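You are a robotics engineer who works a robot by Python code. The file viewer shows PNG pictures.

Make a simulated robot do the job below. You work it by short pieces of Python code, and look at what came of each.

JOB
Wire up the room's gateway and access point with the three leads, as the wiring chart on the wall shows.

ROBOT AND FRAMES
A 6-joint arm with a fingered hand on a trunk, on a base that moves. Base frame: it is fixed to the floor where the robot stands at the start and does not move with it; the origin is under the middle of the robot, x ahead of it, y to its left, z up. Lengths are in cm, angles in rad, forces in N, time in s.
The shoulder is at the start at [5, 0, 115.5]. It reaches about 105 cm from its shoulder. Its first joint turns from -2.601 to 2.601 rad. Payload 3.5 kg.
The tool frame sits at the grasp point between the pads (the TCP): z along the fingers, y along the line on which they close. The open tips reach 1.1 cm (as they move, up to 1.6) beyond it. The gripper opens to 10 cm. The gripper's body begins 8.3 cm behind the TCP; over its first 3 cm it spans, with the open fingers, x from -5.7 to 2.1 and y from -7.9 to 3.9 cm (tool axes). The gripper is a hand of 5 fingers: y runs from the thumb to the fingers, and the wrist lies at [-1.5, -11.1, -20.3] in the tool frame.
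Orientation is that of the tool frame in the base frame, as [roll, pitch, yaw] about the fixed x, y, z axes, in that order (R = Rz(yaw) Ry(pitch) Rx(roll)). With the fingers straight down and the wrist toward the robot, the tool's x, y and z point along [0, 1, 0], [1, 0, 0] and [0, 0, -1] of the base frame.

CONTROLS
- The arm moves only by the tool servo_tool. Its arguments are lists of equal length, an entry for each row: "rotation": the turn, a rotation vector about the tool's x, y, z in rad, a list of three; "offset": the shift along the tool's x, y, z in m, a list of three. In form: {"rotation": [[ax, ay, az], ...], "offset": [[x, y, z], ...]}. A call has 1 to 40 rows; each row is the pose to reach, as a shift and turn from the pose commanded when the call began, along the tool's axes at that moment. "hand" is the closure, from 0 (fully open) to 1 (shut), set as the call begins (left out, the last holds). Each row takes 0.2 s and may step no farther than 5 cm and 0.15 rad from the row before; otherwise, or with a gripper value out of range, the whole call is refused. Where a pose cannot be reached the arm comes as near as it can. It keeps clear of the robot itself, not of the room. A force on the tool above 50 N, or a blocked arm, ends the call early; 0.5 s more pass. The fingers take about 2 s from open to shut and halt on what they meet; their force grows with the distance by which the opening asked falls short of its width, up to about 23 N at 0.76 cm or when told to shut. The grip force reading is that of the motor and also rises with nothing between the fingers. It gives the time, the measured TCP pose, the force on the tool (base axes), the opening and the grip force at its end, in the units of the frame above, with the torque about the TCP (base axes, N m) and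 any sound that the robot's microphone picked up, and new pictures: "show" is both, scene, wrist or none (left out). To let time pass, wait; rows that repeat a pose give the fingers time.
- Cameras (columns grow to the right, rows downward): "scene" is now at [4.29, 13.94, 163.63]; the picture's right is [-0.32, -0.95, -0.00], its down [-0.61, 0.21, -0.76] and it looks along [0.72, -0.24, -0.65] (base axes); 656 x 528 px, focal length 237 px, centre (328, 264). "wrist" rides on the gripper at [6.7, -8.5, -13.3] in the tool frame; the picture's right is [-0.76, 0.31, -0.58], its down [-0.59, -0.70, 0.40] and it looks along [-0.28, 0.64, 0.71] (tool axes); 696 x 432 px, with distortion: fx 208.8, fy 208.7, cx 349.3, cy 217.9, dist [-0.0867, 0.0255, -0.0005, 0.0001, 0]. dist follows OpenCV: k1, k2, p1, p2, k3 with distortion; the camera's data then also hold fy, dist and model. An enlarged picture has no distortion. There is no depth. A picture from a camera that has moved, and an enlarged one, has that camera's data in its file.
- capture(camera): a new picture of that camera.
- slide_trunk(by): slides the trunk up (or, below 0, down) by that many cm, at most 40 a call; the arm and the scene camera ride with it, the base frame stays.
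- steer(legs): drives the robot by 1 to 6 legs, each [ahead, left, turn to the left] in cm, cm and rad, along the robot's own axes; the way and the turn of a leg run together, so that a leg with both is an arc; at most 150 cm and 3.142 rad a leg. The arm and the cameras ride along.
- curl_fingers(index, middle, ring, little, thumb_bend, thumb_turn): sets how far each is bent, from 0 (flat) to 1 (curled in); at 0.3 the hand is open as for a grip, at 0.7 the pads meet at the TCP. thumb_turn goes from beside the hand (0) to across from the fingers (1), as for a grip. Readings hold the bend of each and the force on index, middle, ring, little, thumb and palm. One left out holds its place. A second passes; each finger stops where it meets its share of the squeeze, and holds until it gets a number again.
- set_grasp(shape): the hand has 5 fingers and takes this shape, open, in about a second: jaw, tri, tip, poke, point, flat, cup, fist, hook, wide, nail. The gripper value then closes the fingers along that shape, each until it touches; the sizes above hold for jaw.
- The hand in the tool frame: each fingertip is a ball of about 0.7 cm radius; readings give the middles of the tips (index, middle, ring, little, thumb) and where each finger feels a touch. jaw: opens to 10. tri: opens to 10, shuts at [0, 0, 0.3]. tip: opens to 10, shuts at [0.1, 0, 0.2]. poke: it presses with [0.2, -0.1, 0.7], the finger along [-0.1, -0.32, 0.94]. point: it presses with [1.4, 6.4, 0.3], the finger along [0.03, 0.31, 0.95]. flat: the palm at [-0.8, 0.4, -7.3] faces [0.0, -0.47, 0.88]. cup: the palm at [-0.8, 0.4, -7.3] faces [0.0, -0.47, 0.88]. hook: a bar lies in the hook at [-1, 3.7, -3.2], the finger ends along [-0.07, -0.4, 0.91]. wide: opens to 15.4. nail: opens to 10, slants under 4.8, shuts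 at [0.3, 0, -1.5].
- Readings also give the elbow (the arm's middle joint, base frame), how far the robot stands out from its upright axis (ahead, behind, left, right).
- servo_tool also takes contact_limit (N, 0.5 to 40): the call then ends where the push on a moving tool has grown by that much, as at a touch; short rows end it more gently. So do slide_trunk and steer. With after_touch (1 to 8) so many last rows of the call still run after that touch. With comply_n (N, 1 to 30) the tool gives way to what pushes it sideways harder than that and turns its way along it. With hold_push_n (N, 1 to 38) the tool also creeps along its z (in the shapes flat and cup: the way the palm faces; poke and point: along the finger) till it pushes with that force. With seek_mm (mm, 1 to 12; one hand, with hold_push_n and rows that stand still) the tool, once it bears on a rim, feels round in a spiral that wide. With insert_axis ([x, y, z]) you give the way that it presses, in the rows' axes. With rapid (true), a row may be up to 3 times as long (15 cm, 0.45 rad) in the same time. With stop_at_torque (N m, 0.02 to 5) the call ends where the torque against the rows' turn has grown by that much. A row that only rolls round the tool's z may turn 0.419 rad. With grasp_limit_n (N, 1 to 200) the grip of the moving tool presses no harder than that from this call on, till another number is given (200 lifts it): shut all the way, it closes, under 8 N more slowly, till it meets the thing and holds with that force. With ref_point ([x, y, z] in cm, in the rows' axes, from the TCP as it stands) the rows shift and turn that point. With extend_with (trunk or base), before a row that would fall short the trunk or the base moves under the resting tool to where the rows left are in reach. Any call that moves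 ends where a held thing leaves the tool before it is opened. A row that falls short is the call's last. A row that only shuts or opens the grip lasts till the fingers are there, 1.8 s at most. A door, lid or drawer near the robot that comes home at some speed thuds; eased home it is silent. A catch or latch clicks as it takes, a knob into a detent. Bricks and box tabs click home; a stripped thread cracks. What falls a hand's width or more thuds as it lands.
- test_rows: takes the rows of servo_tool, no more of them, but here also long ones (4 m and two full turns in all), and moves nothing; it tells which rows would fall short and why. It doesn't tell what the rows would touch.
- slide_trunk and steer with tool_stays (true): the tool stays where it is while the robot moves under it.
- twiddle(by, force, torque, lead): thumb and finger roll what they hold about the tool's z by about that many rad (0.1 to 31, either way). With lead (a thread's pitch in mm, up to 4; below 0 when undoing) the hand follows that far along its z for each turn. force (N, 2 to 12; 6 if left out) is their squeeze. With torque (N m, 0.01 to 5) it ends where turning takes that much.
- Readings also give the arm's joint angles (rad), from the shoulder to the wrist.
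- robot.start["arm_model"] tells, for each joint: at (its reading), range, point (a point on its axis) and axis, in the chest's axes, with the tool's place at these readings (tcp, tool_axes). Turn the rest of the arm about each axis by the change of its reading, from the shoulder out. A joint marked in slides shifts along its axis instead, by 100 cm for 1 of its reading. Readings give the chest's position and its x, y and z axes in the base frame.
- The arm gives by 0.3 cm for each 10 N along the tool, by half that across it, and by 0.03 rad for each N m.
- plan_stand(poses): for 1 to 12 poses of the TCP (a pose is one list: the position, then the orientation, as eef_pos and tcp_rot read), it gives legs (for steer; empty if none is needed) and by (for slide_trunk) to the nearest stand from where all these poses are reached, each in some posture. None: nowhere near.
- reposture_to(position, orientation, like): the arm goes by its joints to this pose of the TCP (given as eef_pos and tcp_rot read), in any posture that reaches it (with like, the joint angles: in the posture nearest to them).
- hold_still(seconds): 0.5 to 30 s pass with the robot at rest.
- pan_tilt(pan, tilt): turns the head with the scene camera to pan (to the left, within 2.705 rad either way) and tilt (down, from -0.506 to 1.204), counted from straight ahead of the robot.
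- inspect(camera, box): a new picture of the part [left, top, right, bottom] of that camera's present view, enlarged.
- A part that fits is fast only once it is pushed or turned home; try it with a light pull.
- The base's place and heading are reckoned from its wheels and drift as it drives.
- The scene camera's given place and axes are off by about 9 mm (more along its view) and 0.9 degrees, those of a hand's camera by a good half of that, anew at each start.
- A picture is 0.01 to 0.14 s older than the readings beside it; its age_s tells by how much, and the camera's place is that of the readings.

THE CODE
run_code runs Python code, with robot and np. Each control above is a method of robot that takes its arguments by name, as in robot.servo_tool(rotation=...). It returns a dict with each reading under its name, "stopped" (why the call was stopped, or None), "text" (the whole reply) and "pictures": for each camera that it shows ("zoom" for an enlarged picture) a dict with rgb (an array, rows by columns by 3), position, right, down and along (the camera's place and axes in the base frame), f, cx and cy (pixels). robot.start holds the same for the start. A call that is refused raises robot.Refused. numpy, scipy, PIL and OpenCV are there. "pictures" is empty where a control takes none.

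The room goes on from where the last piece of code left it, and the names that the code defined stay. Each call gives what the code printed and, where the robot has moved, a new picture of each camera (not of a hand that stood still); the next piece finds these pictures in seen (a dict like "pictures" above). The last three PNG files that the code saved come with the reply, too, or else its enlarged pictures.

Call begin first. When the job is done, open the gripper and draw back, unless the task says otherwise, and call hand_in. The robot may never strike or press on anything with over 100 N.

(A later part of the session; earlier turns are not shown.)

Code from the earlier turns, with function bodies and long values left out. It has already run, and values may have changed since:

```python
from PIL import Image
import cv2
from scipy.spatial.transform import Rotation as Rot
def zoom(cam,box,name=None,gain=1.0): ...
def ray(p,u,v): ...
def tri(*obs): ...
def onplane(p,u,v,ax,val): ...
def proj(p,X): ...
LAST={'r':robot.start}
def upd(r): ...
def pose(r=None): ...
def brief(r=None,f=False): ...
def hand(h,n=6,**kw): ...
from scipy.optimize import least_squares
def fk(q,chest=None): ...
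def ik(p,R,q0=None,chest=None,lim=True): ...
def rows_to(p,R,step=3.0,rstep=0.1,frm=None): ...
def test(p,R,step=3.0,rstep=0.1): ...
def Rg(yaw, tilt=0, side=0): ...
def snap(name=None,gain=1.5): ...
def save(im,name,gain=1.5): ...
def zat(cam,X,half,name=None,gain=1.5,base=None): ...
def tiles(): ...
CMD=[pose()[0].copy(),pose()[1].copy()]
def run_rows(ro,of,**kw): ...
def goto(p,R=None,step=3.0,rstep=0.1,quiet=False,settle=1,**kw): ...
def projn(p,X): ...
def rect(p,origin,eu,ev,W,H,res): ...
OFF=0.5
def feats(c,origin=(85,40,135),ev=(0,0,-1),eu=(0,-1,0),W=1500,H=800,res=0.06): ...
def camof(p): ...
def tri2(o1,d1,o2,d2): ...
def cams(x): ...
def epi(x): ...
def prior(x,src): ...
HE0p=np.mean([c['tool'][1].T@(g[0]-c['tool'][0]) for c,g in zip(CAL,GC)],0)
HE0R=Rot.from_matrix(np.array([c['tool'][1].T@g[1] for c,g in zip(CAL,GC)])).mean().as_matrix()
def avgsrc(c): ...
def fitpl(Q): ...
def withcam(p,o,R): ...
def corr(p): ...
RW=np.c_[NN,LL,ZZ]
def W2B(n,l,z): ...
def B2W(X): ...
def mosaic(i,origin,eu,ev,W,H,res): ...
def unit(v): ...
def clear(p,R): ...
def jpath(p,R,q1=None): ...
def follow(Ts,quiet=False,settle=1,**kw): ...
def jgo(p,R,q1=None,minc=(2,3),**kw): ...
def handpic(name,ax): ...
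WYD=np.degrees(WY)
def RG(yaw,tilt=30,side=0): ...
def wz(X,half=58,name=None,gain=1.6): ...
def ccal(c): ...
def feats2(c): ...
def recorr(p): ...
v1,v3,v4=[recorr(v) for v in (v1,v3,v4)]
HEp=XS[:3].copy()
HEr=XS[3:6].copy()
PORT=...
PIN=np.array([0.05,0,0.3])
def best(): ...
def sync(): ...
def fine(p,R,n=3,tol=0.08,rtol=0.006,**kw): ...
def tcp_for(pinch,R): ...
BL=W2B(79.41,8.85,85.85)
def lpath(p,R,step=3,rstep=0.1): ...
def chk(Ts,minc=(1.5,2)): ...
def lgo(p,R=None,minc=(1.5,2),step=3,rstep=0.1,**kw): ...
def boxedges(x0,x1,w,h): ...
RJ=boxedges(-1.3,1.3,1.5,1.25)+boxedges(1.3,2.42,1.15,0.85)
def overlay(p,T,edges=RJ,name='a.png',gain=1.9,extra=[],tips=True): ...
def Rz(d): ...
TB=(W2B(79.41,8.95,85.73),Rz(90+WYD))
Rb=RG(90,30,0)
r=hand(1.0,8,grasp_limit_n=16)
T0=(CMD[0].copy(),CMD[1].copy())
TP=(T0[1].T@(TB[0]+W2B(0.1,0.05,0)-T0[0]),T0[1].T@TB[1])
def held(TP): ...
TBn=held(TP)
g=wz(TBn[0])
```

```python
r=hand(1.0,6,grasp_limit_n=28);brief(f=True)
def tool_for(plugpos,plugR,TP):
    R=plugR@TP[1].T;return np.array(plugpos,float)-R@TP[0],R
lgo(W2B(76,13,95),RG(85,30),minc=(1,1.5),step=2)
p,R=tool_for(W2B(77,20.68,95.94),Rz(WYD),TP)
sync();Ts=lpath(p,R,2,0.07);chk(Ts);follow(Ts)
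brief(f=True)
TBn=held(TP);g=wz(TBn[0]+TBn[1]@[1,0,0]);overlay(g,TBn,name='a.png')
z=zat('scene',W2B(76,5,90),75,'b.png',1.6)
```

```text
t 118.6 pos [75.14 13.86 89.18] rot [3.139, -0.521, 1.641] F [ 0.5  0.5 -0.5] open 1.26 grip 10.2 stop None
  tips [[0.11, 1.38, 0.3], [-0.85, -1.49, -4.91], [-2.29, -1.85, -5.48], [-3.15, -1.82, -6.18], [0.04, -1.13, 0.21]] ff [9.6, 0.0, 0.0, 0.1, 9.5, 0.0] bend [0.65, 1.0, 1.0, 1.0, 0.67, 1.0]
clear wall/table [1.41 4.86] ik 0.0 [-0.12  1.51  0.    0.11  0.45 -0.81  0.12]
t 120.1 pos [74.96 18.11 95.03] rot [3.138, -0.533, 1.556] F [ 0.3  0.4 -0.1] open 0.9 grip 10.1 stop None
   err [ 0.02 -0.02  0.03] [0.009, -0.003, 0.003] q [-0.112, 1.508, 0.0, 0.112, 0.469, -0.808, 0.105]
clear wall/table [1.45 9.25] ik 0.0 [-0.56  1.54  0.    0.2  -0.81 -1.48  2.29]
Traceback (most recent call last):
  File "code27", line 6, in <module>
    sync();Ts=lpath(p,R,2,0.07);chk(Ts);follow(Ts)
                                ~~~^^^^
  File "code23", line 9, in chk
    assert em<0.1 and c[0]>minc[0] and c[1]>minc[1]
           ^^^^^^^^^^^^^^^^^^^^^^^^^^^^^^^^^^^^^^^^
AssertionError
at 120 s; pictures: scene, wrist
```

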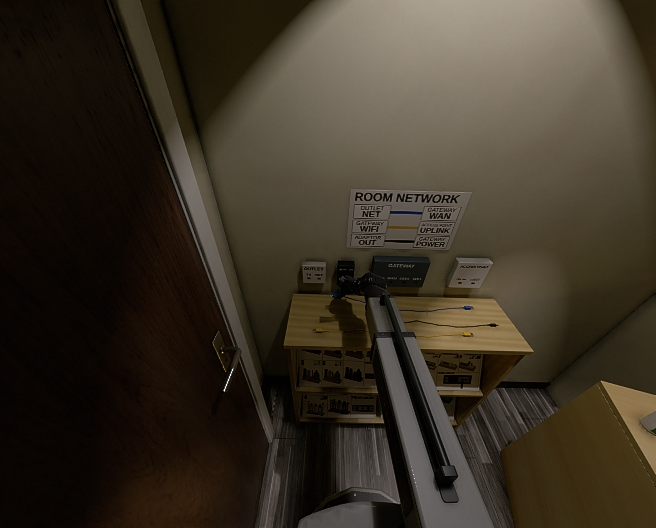

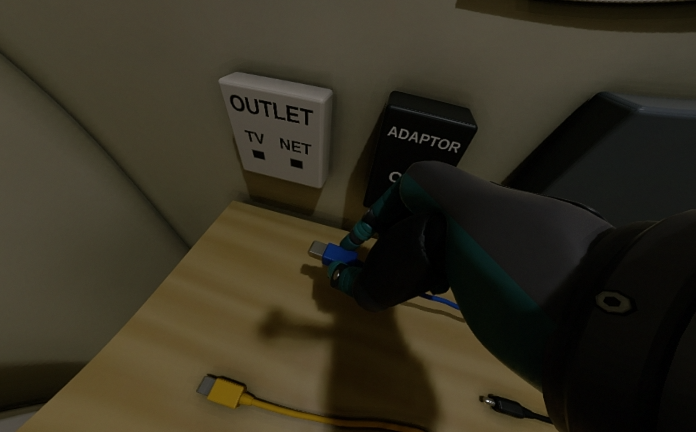

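```python
HPTS=np.array([[0,2.3,.3,.8],[0,-2.3,.3,.9],[0.4,3.2,-3,1],[1.2,2.5,-7.8,1.5],[-4.5,2,-8,1.6],[-4.3,1,-4.2,1.0],[7,-8.5,-13.8,2.4],[-1.5,-11.1,-20.3,7],[-1.5,-5,-12,4.5]])
sync();Ts=lpath(p,R,2,0.07);chk(Ts);follow(Ts)
brief(f=True)
TBn=held(TP);g=wz(TBn[0]+TBn[1]@[1,0,0]);overlay(g,TBn,name='a.png')
z=zat('scene',W2B(76,5,90),75,'b.png',1.6)
```

```text
clear wall/table [4.01 9.35] ik 0.0 [-0.56  1.54  0.    0.2  -0.81 -1.48  2.29]
t 125.2 pos [75.19 25.81 96.78] rot [3.134, -0.516, 0.071] F [ 0.2 -0.8  0.2] open 0.9 grip 10.0 stop None
   err [ 0.23 -0.09  0.32] [-0.004, 0.005, -0.001] q [-0.557, 1.543, 0.0, 0.204, -0.806, -1.489, 2.281]
t 125.2 pos [75.19 25.81 96.78] rot [3.134, -0.516, 0.071] F [ 0.2 -0.8  0.2] open 0.9 grip 10.0 stop None
  tips [[0.12, 1.3, 0.24], [-0.85, -1.49, -4.91], [-2.29, -1.85, -5.48], [-3.15, -1.82, -6.18], [0.02, -1.22, 0.31]] ff [11.1, 0.0, 0.1, 0.0, 11.1, 0.1] bend [0.65, 1.0, 1.0, 1.0, 0.67, 1.0]
at 125 s; pictures: scene, wrist, a.png, b.png
```

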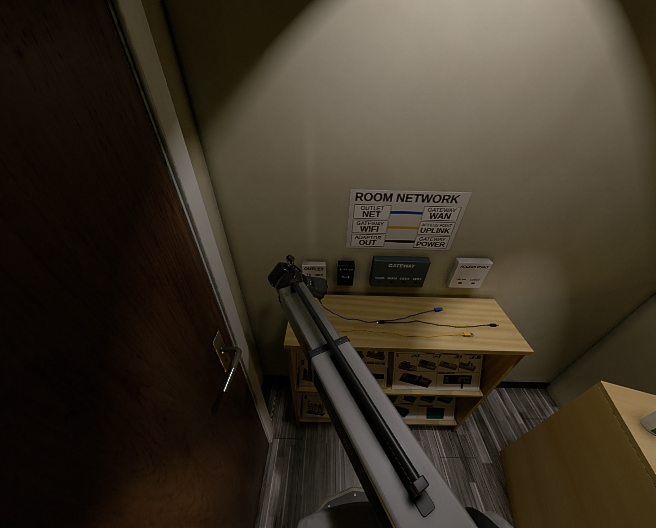

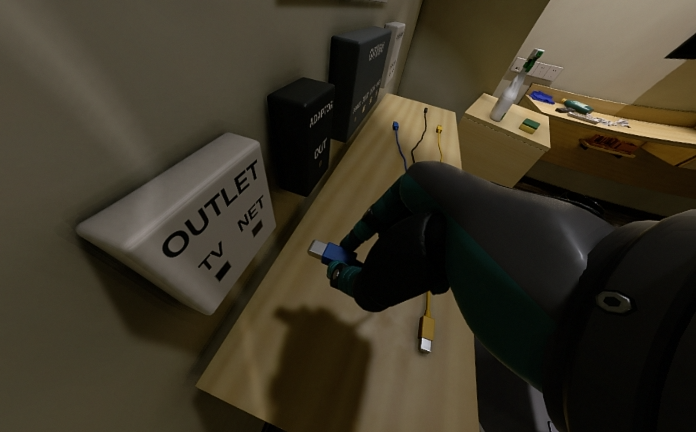

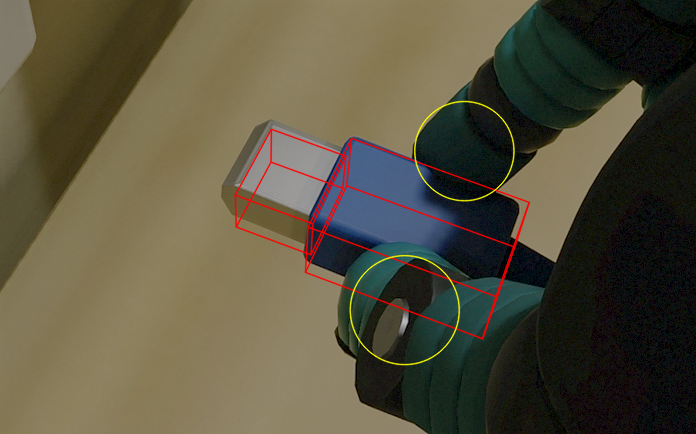

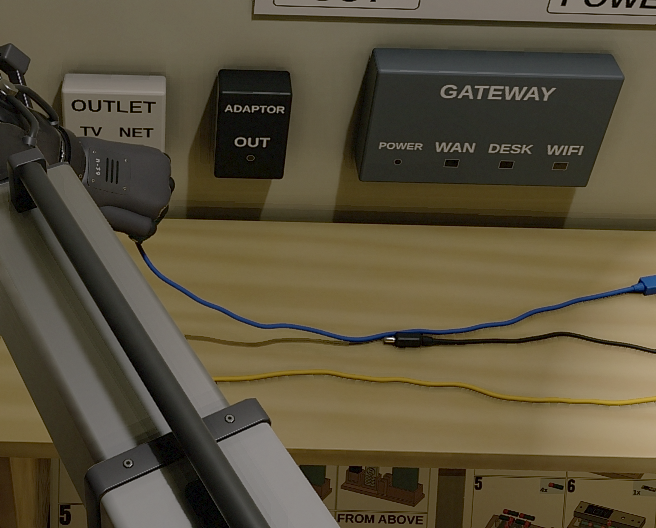

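```python
from scipy.spatial import ConvexHull
from scipy.ndimage import map_coordinates,gaussian_filter
DIRS=np.array([unit(v) for v in [(1,0,0),(0,1,0),(0,0,1),(1,1,0),(1,0,1),(0,1,1),(1,1,1)]])
SG=np.array([[a,b,c] for a in(-1,1) for b in(-1,1) for c in(-1,1)])
def rj_parts(d):
    L,W,H,r,Ln,Wn,Hn,c,ci=d
    body=np.concatenate([s*(np.array([L,W,H])/2-r+r*DIRS) for s in SG])
    nose=np.array([[x,sy*(Wn/2-i),sz*(Hn/2-i)] for x,i in[(L/2,0),(L/2+Ln-c,0),(L/2+Ln,ci)] for sy in(-1,1) for sz in(-1,1)])
    return [body,nose]
def contour(p,T,parts,sp=5):
    out=[];hulls=[]
    UV=[projn(p,T[0]+V@T[1].T)[0] for V in parts];HV=[ConvexHull(u).vertices for u in UV]
    for k,(V,uv,hv) in enumerate(zip(parts,UV,HV)):
        for a,b in zip(hv,np.roll(hv,-1)):
            e=uv[b]-uv[a];Ls=np.linalg.norm(e)
            if Ls<2: continue
            n=np.array([e[1],-e[0]])/Ls;m=max(1,int(Ls/sp))
            for t in (np.arange(m)+.5)/m:
                q=uv[a]+t*e
                if k>0 and cv2.pointPolygonTest(UV[0][HV[0]].astype(np.float32),tuple(map(float,q)),True)>-6: continue
                out.append((k,a,b,t,q,n))
    return out
def prep(p):
    im=(p['rgb']/255.)**(1/2.0);lab=cv2.cvtColor(im.astype(np.float32),cv2.COLOR_RGB2Lab);lab[...,1:]*=1.5
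    return gaussian_filter(lab,(1.0,1.0,0))
def search(lab,q,n,rng):
    s=np.arange(-rng-1,rng+1.01,0.5);t=np.array([-n[1],n[0]]);prof=0
    for o in(-2,0,2):
        X=q[None]-OFF+s[:,None]*n+o*t
        prof=prof+np.stack([map_coordinates(lab[...,c],[X[:,1],X[:,0]],order=1,mode='nearest') for c in range(3)],1)/3
    g=np.linalg.norm(prof[4:]-prof[:-4],axis=1)/2;s=s[2:-2];k=np.argmax(g*np.exp(-.5*(s/(rng*.9))**2))
    return s[k],g[k]
def fitplug(views,T,partsf,dims,free=False,prior=None,masks=None,rngs=(14,10,7,5,4,3)):
    labs=[prep(p) for p in views];T=(T[0].copy(),T[1].copy());dims=np.array(dims,float);d0=dims.copy();nv=len(views)
    sh=np.zeros((nv,2))
    for rng in rngs:
        obs=[]
        for vi,(p,lab) in enumerate(zip(views,labs)):
            H,W=lab.shape[:2]
            for k,a,b,t,q,n in contour(p,T,partsf(dims)):
                q=q+sh[vi]
                if not(5<q[0]<W-5 and 5<q[1]<H-5): continue
                if masks and masks[vi] is not None and masks[vi][int(q[1]),int(q[0])]: continue
                s,g=search(lab,q,n,rng)
                if g>0.8: obs.append((vi,k,a,b,t,*(q+s*n),*n,min(1,g/2.5)))
        O=np.array(obs);vi_,k_,a_,b_=O[:,:4].astype(int).T
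        def mk(x): return (T[0]+x[:3],Rot.from_rotvec(x[3:6]).as_matrix()@T[1]),(dims+x[6:6+len(dims)] if free else dims)
        def res(x):
            Tn,dn=mk(x);ps=partsf(dn);off=np.cumsum([0]+[len(v) for v in ps]);V=np.concatenate(ps)
            X=V[off[k_]+a_]*(1-O[:,4:5])+V[off[k_]+b_]*O[:,4:5];X=Tn[0]+X@Tn[1].T;r=np.zeros(len(O));s2=x[-2*nv:].reshape(nv,2)
            for vi,p in enumerate(views):
                m=vi_==vi;r[m]=np.sum((projn(p,X[m])[0]+s2[vi]-O[m,5:7])*O[m,7:9],1)
            r=r*O[:,9];c=max(1.0,rng/4);r=np.sign(r)*c*np.sqrt(np.log1p((r/c)**2))/2
            ex=[s2.ravel()/(2.5 if nv>1 else 0.01)]
            if free: ex.append((dn-d0)/0.06)
            if prior: ex.append(prior(Tn))
            return np.concatenate([r]+ex)
        x0=np.zeros(6+(len(dims) if free else 0)+2*nv);x0[-2*nv:]=sh.ravel()
        s=least_squares(res,x0,x_scale='jac');T,dims=mk(s.x);sh=s.x[-2*nv:].reshape(nv,2)
    return T,dims,dict(n=len(O),med=float(np.median(abs(s.fun[:len(O)]))*2),sh=sh,sd=np.sqrt(np.diag(np.linalg.pinv(s.jac.T@s.jac)))[:6],O=O)
def drawfit(p,T,parts,name=None,gain=1.9,sh=(0,0),extra=[],O=None,crop=None):
    im=(np.clip((p['rgb']/255.)**(1/gain),0,1)*255).astype(np.uint8);im=cv2.resize(im,None,fx=2,fy=2,interpolation=cv2.INTER_CUBIC)
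    for k,a,b,t,q,n in contour(p,T,parts,sp=3): cv2.circle(im,tuple(np.round((q+sh)*2-.5).astype(int).tolist()),1,(255,0,0),-1)
    for a,b in extra: cv2.line(im,tuple(np.round(proj(p,a)*2).astype(int).tolist()),tuple(np.round(proj(p,b)*2).astype(int).tolist()),(0,255,0),1,cv2.LINE_AA)
    if crop:
        u,v=(proj(p,T[0]+T[1]@[.6,0,0])*2).astype(int);u=int(np.clip(u,crop[0]//2,im.shape[1]-crop[0]//2));v=int(np.clip(v,crop[1]//2,im.shape[0]-crop[1]//2));im=im[v-crop[1]//2:v+crop[1]//2,u-crop[0]//2:u+crop[0]//2]
    if name: Image.fromarray(im).save(name)
    return im
RJD=[2.6,1.5,1.25,0.1,1.3,1.15,0.85,0.18,0.15]
Tf,RJD,info=fitplug([v3,v4],TB,rj_parts,RJD,free=True,rngs=(6,5,4,3,3))
print(B2W(Tf[0]),np.degrees(Rot.from_matrix(RW.T@Tf[1]).as_euler('xyz')),RJD,info['med'],info['sh'])
Image.fromarray(np.hstack([drawfit(v,Tf,rj_parts(RJD),sh=s_,crop=(560,500)) for v,s_ in zip([v3,v4],info['sh'])])).save('a.png')
```

```text
[79.44  8.98 85.72] [-0.23  1.59 89.39] [2.58 1.47 1.28 0.12 1.25 1.16 0.81 0.14 0.2 ] 0.025607419909760374 [[-0.99  0.52]
 [-0.02 -1.62]]
at 125 s; pictures: a.png
```

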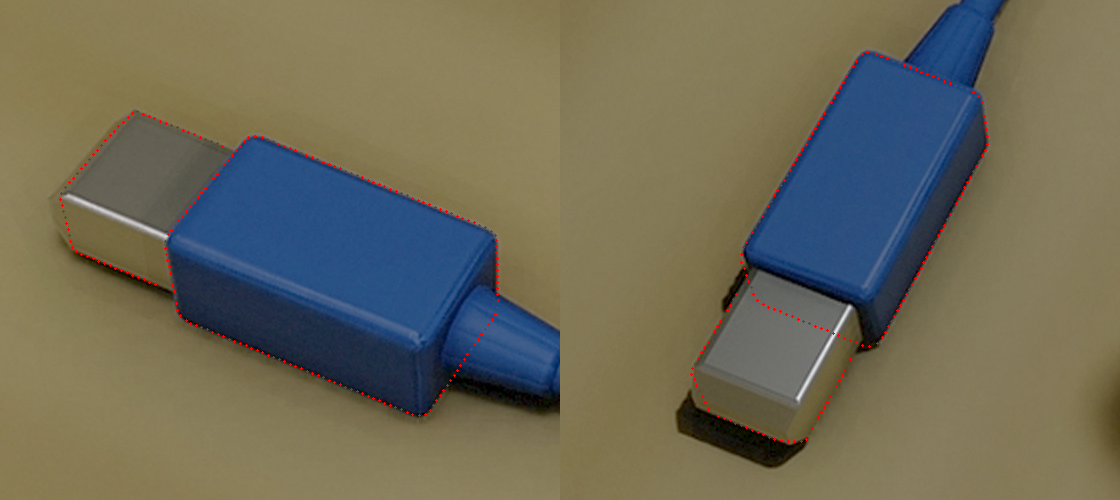

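```python
def flatprior(Tn): 
    e=Rot.from_matrix(RW.T@Tn[1]).as_euler('xyz');return np.array([e[0]/.003,e[1]/.003])
Tf,RJD,info=fitplug([v3,v4],(W2B(79.44,8.98,85.72),Rz(89.5+WYD)),rj_parts,[2.6,1.48,1.28,0.12,1.32,1.17,0.82,0.16,0.1],free=True,rngs=(3,2,2),prior=flatprior)
print(B2W(Tf[0]),np.degrees(Rot.from_matrix(RW.T@Tf[1]).as_euler('xyz')),RJD,info['med'],info['sh'])
Image.fromarray(np.hstack([drawfit(v,Tf,rj_parts(RJD),sh=s_,crop=(560,500)) for v,s_ in zip([v3,v4],info['sh'])])).save('a.png')
def fingermask(p,grow=1.0):
    T=p['tool'];m=np.zeros(p['rgb'].shape[:2],np.uint8);ft=np.array(LAST['r']['fingertips'])
    def ball(X,r):
        X=T[0]+T[1]@X;u,v=proj(p,X);cv2.circle(m,(int(u),int(v)),int(r*grow*p['f']/((X-p['position'])@p['along'])),1,-1)
    for t in np.linspace(0,1,8): ball(ft[4]+t*np.array([0,-1.8,-4]),0.98+.3*t)
    ball(ft[0],0.72)
    return m
def inhand(p,TP,parts=rj_parts,dims=None,name='b.png',sig=(.15,.06,.15),rsig=(.05,.15,.05),rngs=(14,10,7,5,4,3),yc=None):
    dims=RJD if dims is None else dims
    o,Rc=camof(p);Rt=Rc@(HE0R@Rot.from_rotvec(HEr).as_matrix()).T;pt=o-Rt@(HE0p+HE0R@HEp)   # tool pose consistent with this camera
    T0=(pt+Rt@TP[0],Rt@TP[1]);pl=TP[1].T@(PIN-TP[0])
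    if yc is None:
        ft=np.array(LAST['r']['fingertips']);yc=(ft[0][1]+ft[4][1])/2+0.1
    def pr(Tn):
        X=Rt.T@(Tn[0]+Tn[1]@pl-pt)-PIN;cy=(Rt.T@(Tn[0]-pt))[1]
        return np.r_[X[0]/sig[0],(cy-yc)/sig[1],X[2]/sig[2],Rot.from_matrix(T0[1].T@Tn[1]).as_rotvec()/np.array(rsig)]
    T,_,info=fitplug([p],T0,parts,dims,prior=pr,masks=[fingermask(p)],rngs=rngs)
    TPn=(Rt.T@(T[0]-pt),Rt.T@T[1]);Rn=Rg(0,30).T
    print('plug in tool',TPn[0],'rel. to level grasp (roll,pitch,yaw)',np.degrees(Rot.from_matrix(Rg(0,30)@TPn[1]).as_euler('xyz')),'n',info['n'],'med',round(info['med'],2),'sd',info['sd']*[1,1,1,57,57,57])
    print('  wall frame: centre',B2W(T[0]),'rpy',np.degrees(Rot.from_matrix(RW.T@T[1]).as_euler('xyz')))
    if name: drawfit(p,T,parts(dims),name,crop=(900,700))
    return TPn,T
TP1,T=inhand(g,TP)
```

```text
[79.44  8.98 85.72] [-0.    0.02 90.07] [2.59 1.48 1.29 0.14 1.34 1.16 0.81 0.16 0.09] 0.06117476810509814 [[-0.7   0.65]
 [ 0.07 -1.37]]
plug in tool [0.19 0.17 0.78] rel. to level grasp (roll,pitch,yaw) [ 1.74 -1.34 -1.38] n 108 med 0.29 sd [0.01 0.03 0.04 1.77 0.83 0.5 ]
  wall frame: centre [77.29 20.55 96.13] rpy [ 1.28 -0.87 -1.4 ]
at 125 s; pictures: a.png, b.png
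```

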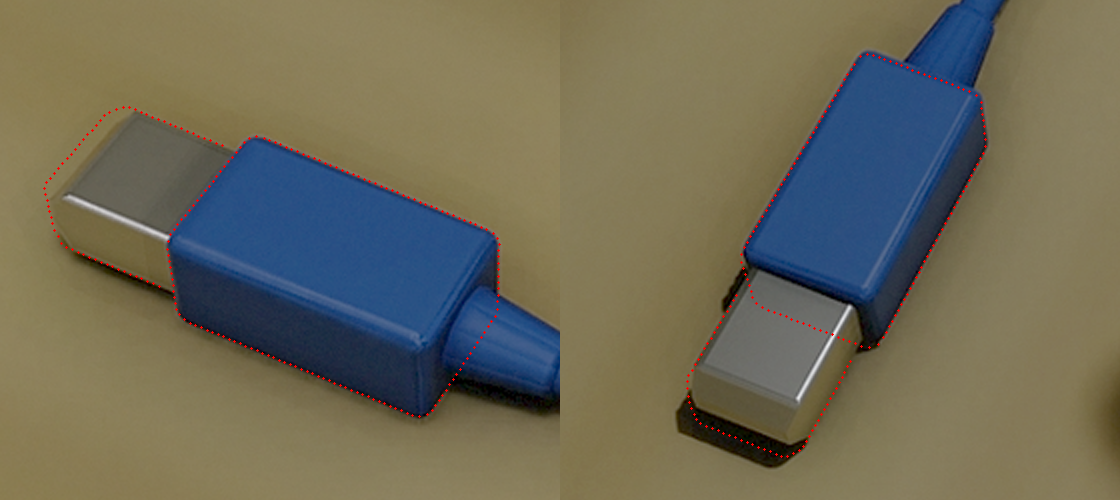

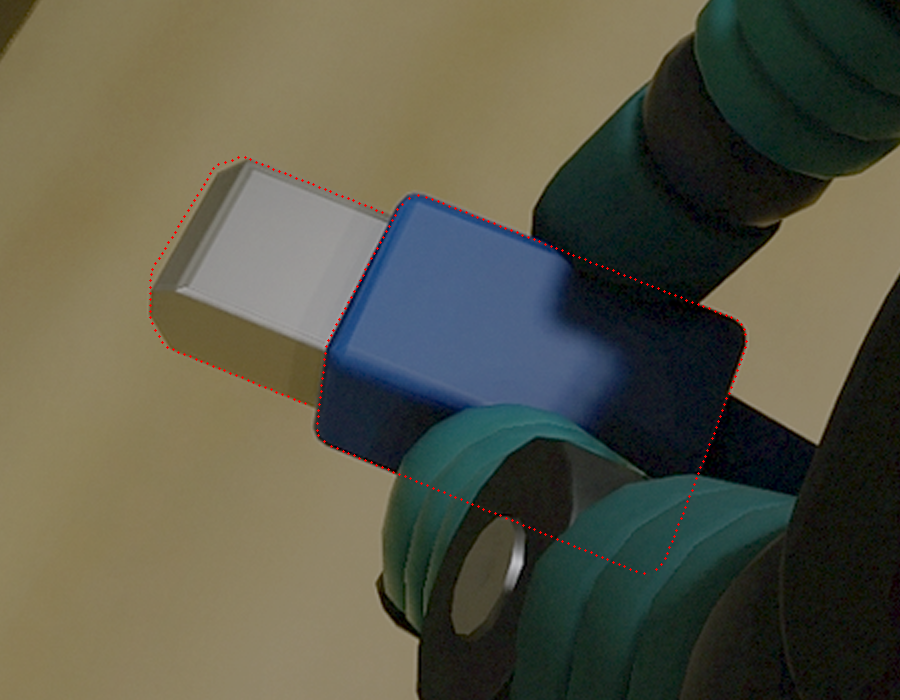

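```python
def rj_parts(d):
    L,W,H,r,Ln,Wn,Hn,c,ci,ch=d
    body=np.concatenate([s*(np.array([L,W,H])/2-r+r*DIRS) for s in SG])
    nose=np.array([[x,sy*(Wn/2-i),sz*(Hn/2-j)] for x,i,j in[(L/2,0,0),(L/2+Ln-c,0,0),(L/2+Ln,ci,ch)] for sy in(-1,1) for sz in(-1,1)])
    return [body,nose]
RJD=np.array([2.59,1.48,1.29,0.14,1.3,1.16,0.81,0.19,0.08,0.15])
Image.fromarray(np.hstack([drawfit(v,Tf,rj_parts(RJD),sh=s_,crop=(560,500)) for v,s_ in zip([v3,v4],info['sh'])])).save('a.png')
TP1,T=inhand(g,TP1,parts=rj_parts,name='b.png',rngs=(7,5,4,3))
def portrect(nm,dn=0):
    n,l,z=PORT[nm]
    if nm in('POWER','OUT'):
        Pn=[W2B(n+dn,l+.36*np.cos(a),z+.36*np.sin(a)) for a in np.linspace(0,2*np.pi,17)]
    else: Pn=[W2B(n+dn,l+a*.68,z+b*.5) for a,b in[(-1,-1),(1,-1),(1,1),(-1,1),(-1,-1)]]
    return list(zip(Pn,Pn[1:]))
n,l,z=PORT['NET']
p,R=tool_for(W2B(n-2.6-1.0,l,z),Rz(WYD),TP1)
sync();goto(p,R,step=1,contact_limit=4);fine(p,R,contact_limit=4)
g=wz(W2B(n-2,l,z));TP2,T=inhand(g,TP1,parts=rj_parts,name=None,rngs=(7,5,4,3))
drawfit(g,T,rj_parts(RJD),'c.png',extra=portrect('NET'));print('nose tip',B2W(T[0]+T[1]@[2.6,0,0]),PORT['NET'])
```

```text
plug in tool [0.2  0.17 0.77] rel. to level grasp (roll,pitch,yaw) [ 1.73 -2.26 -0.77] n 108 med 0.06 sd [0.01 0.03 0.04 1.58 0.73 0.47]
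  wall frame: centre [77.29 20.55 96.14] rpy [ 1.28 -1.78 -0.78]
t 127.1 pos [78.97 26.2  96.33] rot [3.116, -0.49, 0.089] F [0.1 1.  0. ] open 0.9 grip 10.6 stop None
   err [-0.09 -0.08 -0.2 ] [0.008, -0.006, -0.004] q [-0.532, 1.541, 0.0, 0.244, -0.808, -1.485, 2.238]
fine err(wall) [-0.11 -0.05  0.06] [-0.0, 0.003, 0.006] F [0.32 0.28 0.3 ]
plug in tool [0.16 0.18 0.79] rel. to level grasp (roll,pitch,yaw) [ 1.62 -2.57  1.16] n 108 med 0.03 sd [0.01 0.03 0.04 1.59 0.73 0.49]
  wall frame: centre [81.06 20.61 95.97] rpy [-0.04 -0.09  2.28]
nose tip [83.66 20.72 95.97] [84.8, 20.68, 95.94]
at 130 s; pictures: scene, wrist, a.png, b.png, c.png
```

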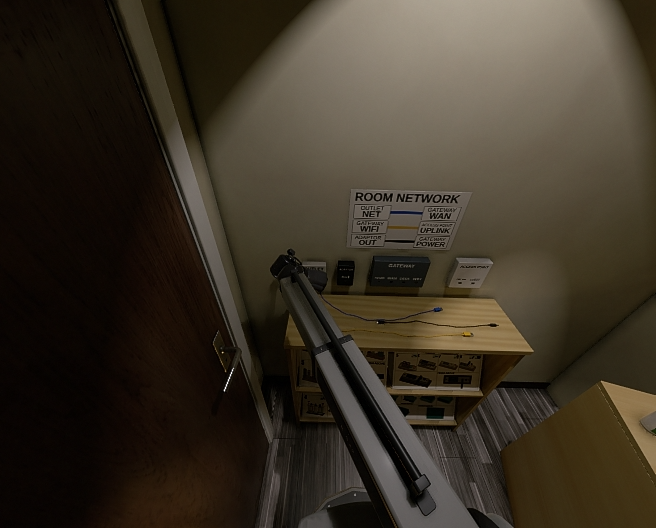

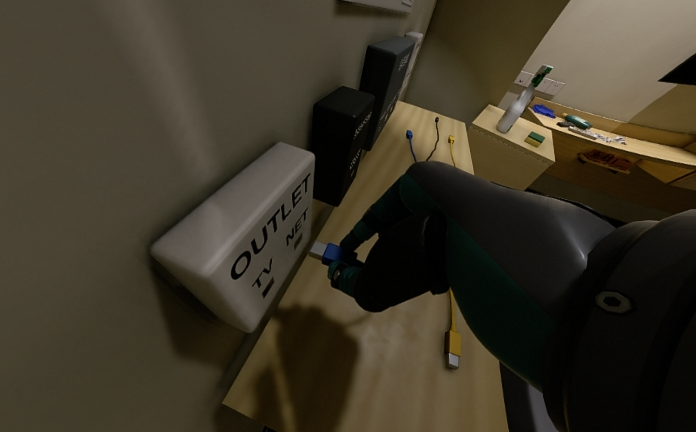

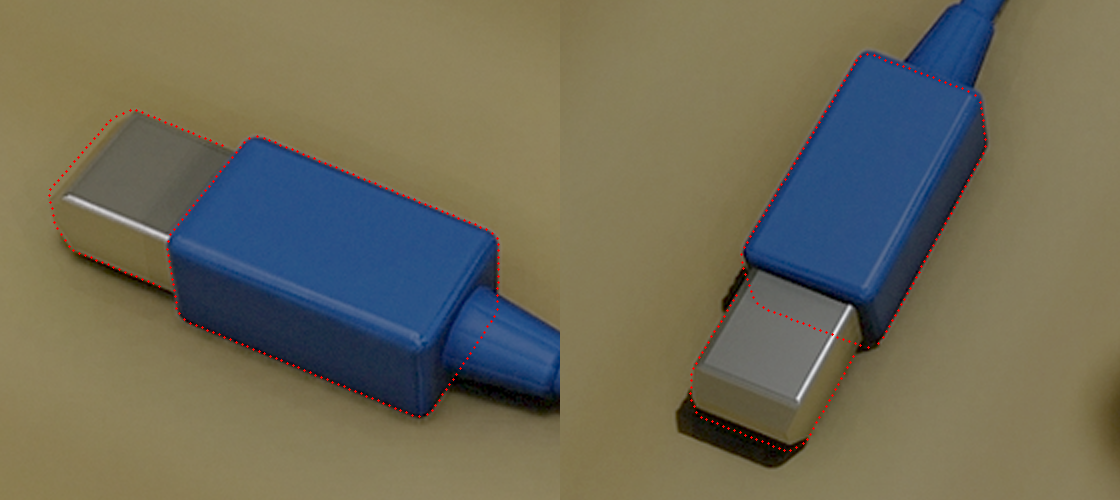

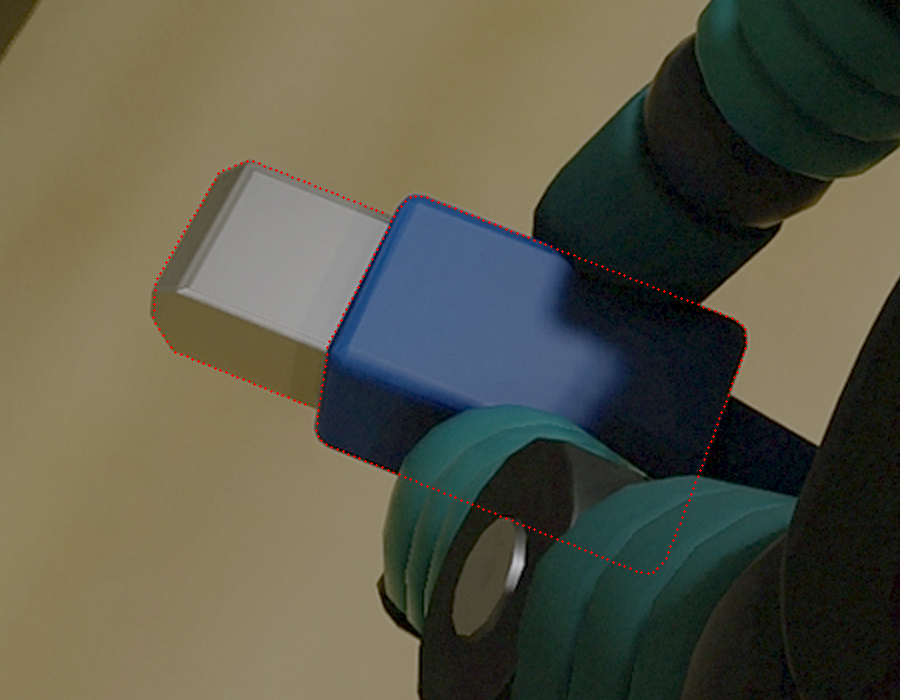

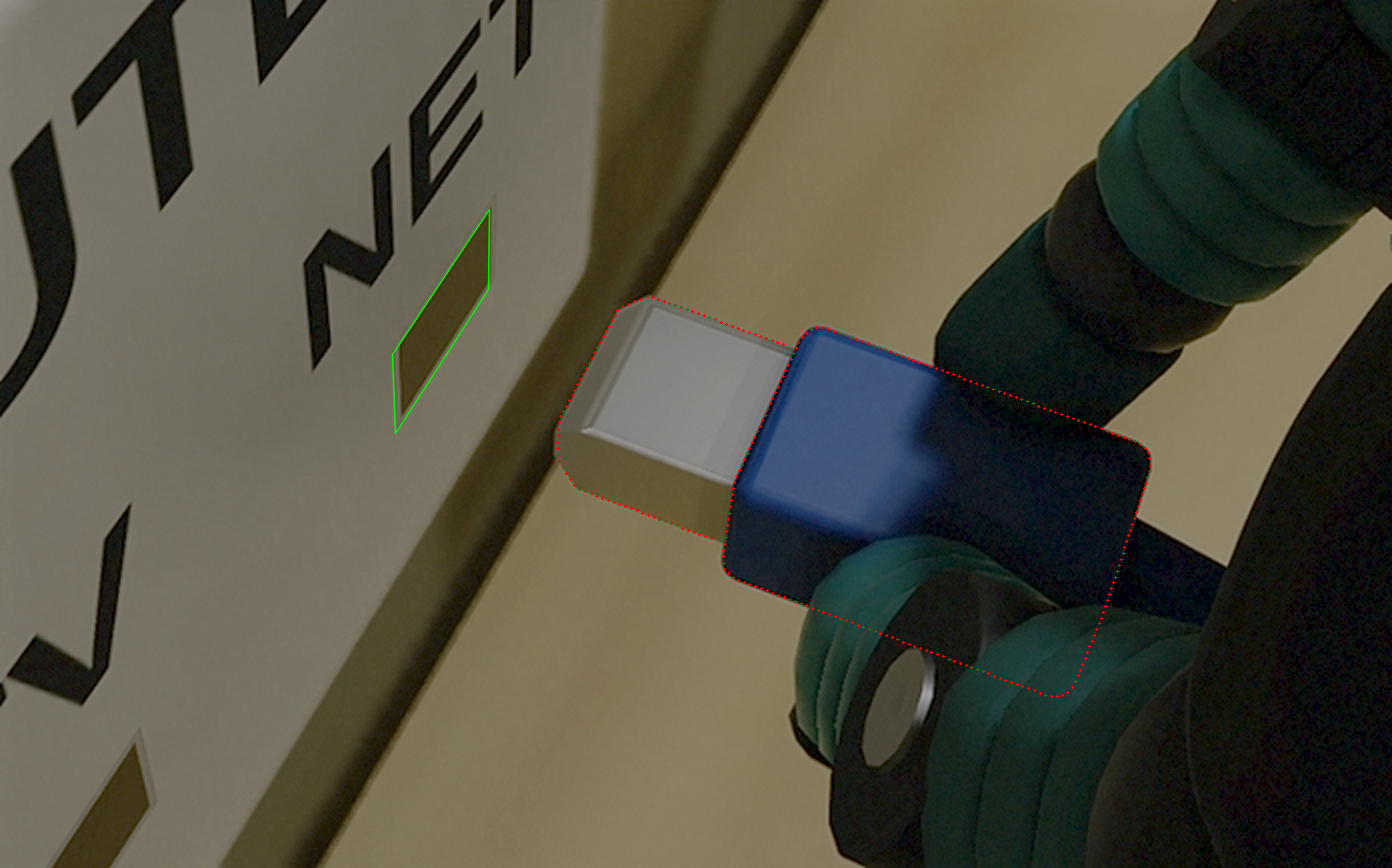

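```python
def look(nm,TP,parts=None,dims=None,name='c.png',tipx=2.6,rngs=(10,7,5,4,3),**kw):
    parts=parts or rj_parts;dims=RJD if dims is None else dims
    n,l,z=PORT[nm];Th=held(TP);g=wz(Th[0]+Th[1]@[0.8,0,0]);TPn,T=inhand(g,TP,parts=parts,dims=dims,name=None,rngs=rngs,**kw)
    drawfit(g,T,parts(dims),name,extra=portrect(nm),crop=(1100,760));print('  nose tip - port',B2W(T[0]+T[1]@[tipx,0,0])-np.array(PORT[nm]))
    return TPn,T,g
def push(d,lim,step=0.1,settle=0,**kw):
    n=int(np.ceil(np.linalg.norm(d)/step));v=CMD[1].T@W2B(*d)/100
    r=run_rows([[0,0,0]]*(n+settle),[(v*min(i+1,n)/n).tolist() for i in range(n+settle)],contact_limit=lim,**kw)
    sync();print('push: pinch',B2W(CMD[0]+CMD[1]@PIN),'F',B2W(r['wrist_force']),'grip',r['grip_force'],'stop',r['stopped'],[ln for ln in r['text'].split('\n') if 'sound' in ln or 'click' in ln or 'heard' in ln])
    return r
p,R=tool_for(W2B(n-2.6-0.5,l-0.03,z),Rz(WYD+0.5),TP2)
fine(p,R,tol=0.06,contact_limit=4)
TP3,T,g=look('NET',TP2,name='a.png')
r=push((1.3,0,0),4)
TP4,T,g=look('NET',TP3,name='b.png')
```

```text
fine err(wall) [-0.07  0.06  0.2 ] [-0.002, 0.005, -0.001] F [-0.18  0.31 -0.3 ]
plug in tool [0.18 0.19 0.8 ] rel. to level grasp (roll,pitch,yaw) [ 2.14 -2.85  0.06] n 105 med 0.04 sd [0.01 0.03 0.04 1.66 0.72 0.48]
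  wall frame: centre [81.66 20.7  96.14] rpy [ 0.36 -0.03 -0.67]
  nose tip - port [-0.54 -0.01  0.2 ]
push: pinch [82.1  20.88 96.5 ] F [-3.03 -0.4   0.3 ] grip 20.8 stop stopped in row 10: the force on the tool changed by as much as was asked; the commanded pose now lies on the row's line, as far along as the tool got []
plug in tool [0.06 0.23 0.74] rel. to level grasp (roll,pitch,yaw) [ 2.25 -0.94  4.77] n 109 med 0.05 sd [0.01 0.03 0.04 1.79 0.94 0.62]
  wall frame: centre [82.32 20.63 96.12] rpy [0.72 2.06 4.02]
  nose tip - port [0.11 0.13 0.09]
at 134 s; pictures: scene, wrist, a.png, b.png
```

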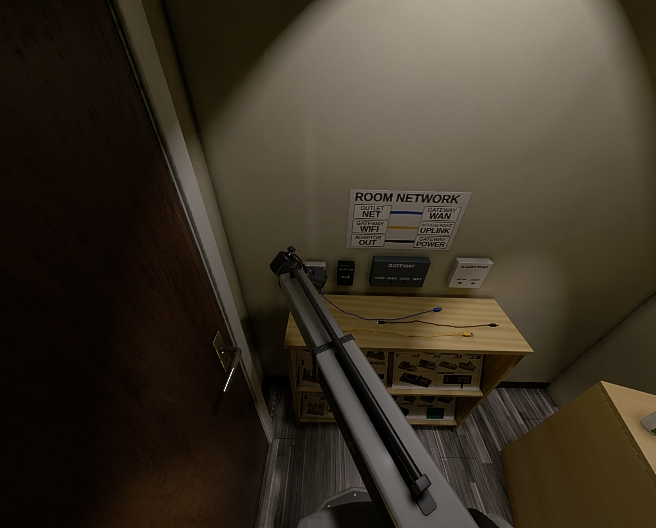

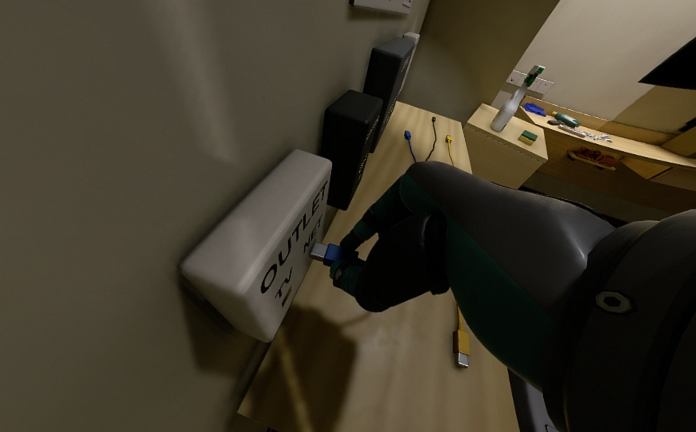

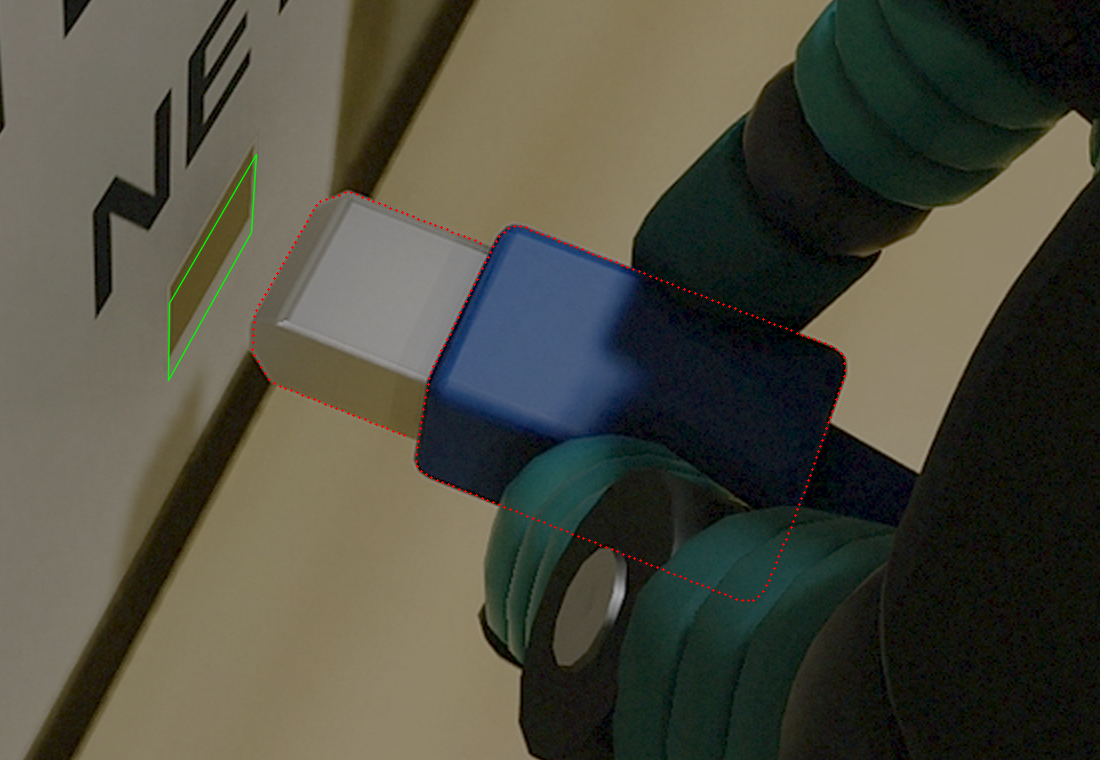

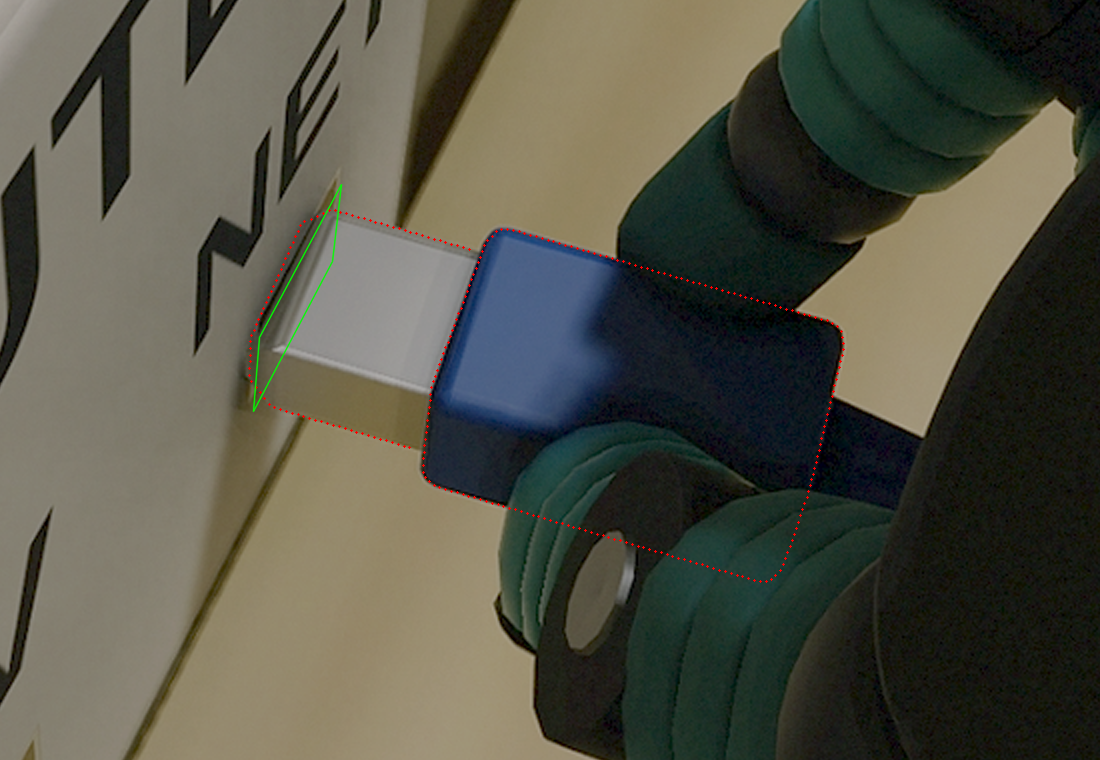

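```python
def shift(d,n=2):
    v=CMD[1].T@W2B(*d)/100
    r=run_rows([[0,0,0]]*(n+1),[(v*min(i+1,n)/n).tolist() for i in range(n+1)]);sync();print('shift: pinch',B2W(CMD[0]+CMD[1]@PIN),'F',B2W(r['wrist_force']),'grip',r['grip_force']);return r
shift((-0.3,0,0));shift((0,-0.12,-0.15))
TP5,T,g=look('NET',TP4,name='a.png')
r=push((1.0,0,0),4)
TP6,T,g=look('NET',TP5,name='b.png')
```

```text
shift: pinch [81.8  20.93 96.46] F [ 0.01  0.1  -0.3 ] grip 10.3
shift: pinch [81.76 20.74 96.34] F [-1.21 -0.12 -0.3 ] grip 10.6
plug in tool [0.24 0.25 0.68] rel. to level grasp (roll,pitch,yaw) [ 1.56 -2.58 -0.52] n 98 med 0.46 sd [0.01 0.03 0.05 1.77 0.78 0.54]
  wall frame: centre [82.1  20.47 96.1 ] rpy [-0.29  0.26 -1.23]
  nose tip - port [-0.11 -0.26  0.15]
push: pinch [82.09 20.81 96.21] F [ 0.21  0.19 -0.2 ] grip 18.4 stop stopped in row 6: the force on the tool changed by as much as was asked; the commanded pose now lies on the row's line, as far along as the tool got []
plug in tool [0.15 0.27 0.75] rel. to level grasp (roll,pitch,yaw) [ 2.77 -3.25  0.44] n 103 med 0.33 sd [0.01 0.03 0.05 1.92 0.82 0.54]
  wall frame: centre [82.38 20.52 95.87] rpy [ 0.99 -0.4  -0.24]
  nose tip - port [ 0.18 -0.17 -0.05]
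at 138 s; pictures: scene, wrist, a.png, b.png
```

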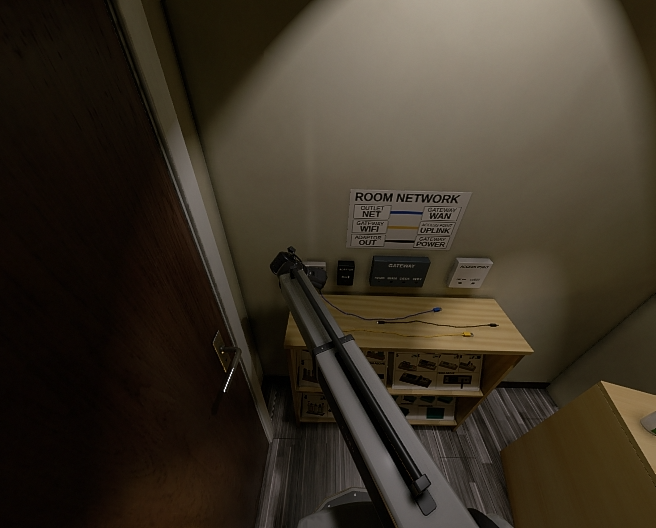

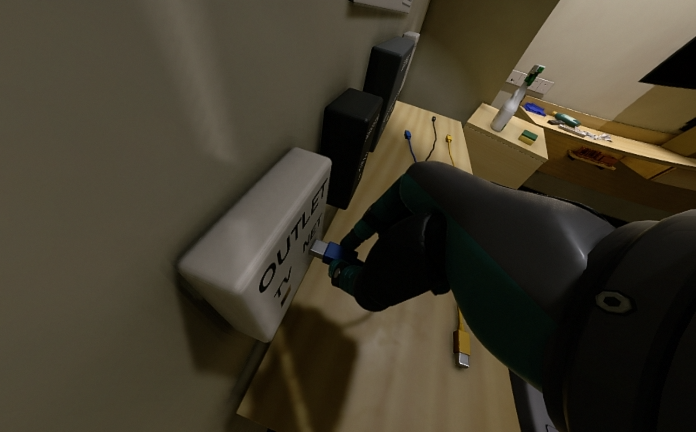

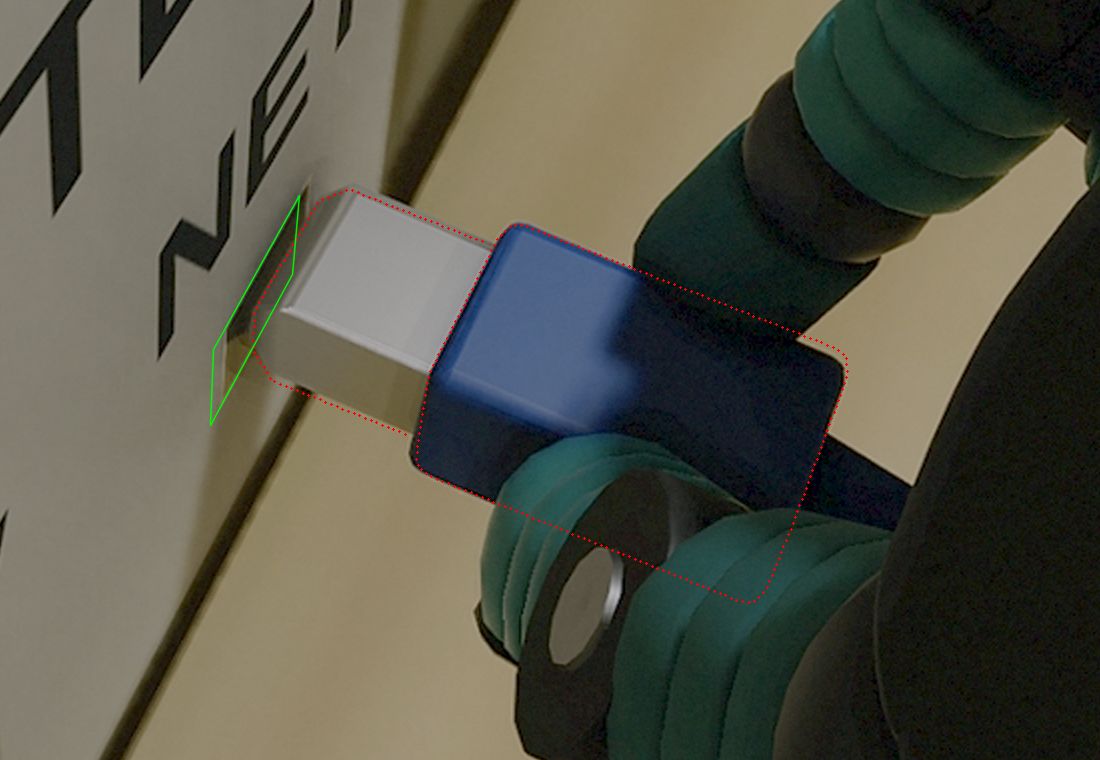

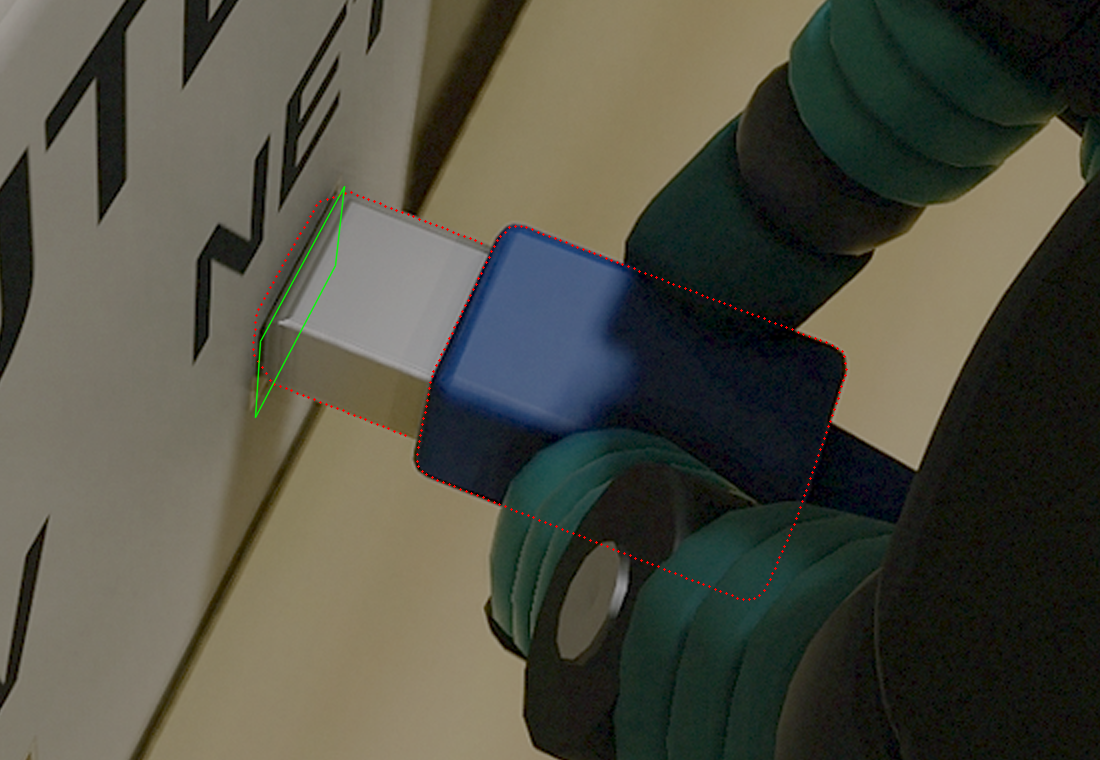

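```python
shift((0,0.08,0))
r=push((0.8,0,0),8)
TP7,T,g=look('NET',TP6,name='a.png');brief(f=True)
```

```text
shift: pinch [82.05 20.86 96.18] F [-0.56 -0.86 -0.1 ] grip 10.3
push: pinch [82.73 20.89 96.29] F [-3.98 -1.03  0.  ] grip 22.7 stop None []
plug in tool [0.07 0.39 0.72] rel. to level grasp (roll,pitch,yaw) [ 3.09 -3.47  3.66] n 74 med 0.06 sd [0.01 0.03 0.05 2.15 1.15 0.72]
  wall frame: centre [82.94 20.49 95.93] rpy [ 1.47 -0.56  2.81]
  nose tip - port [ 0.74 -0.06  0.02]
t 141.0 pos [80.95 26.45 96.54] rot [3.107, -0.475, 0.069] F [-3.9 -1.3  0. ] open 0.88 grip 22.7 stop None
  tips [[0.07, 1.52, 0.35], [-0.75, -1.65, -4.98], [-2.27, -1.89, -5.57], [-3.25, -1.69, -6.27], [0.05, -0.91, 0.15]] ff [22.6, 0.1, 0.0, 0.0, 21.7, 0.1] bend [0.63, 1.0, 1.0, 1.0, 0.68, 1.0]
at 141 s; pictures: scene, wrist, a.png
```

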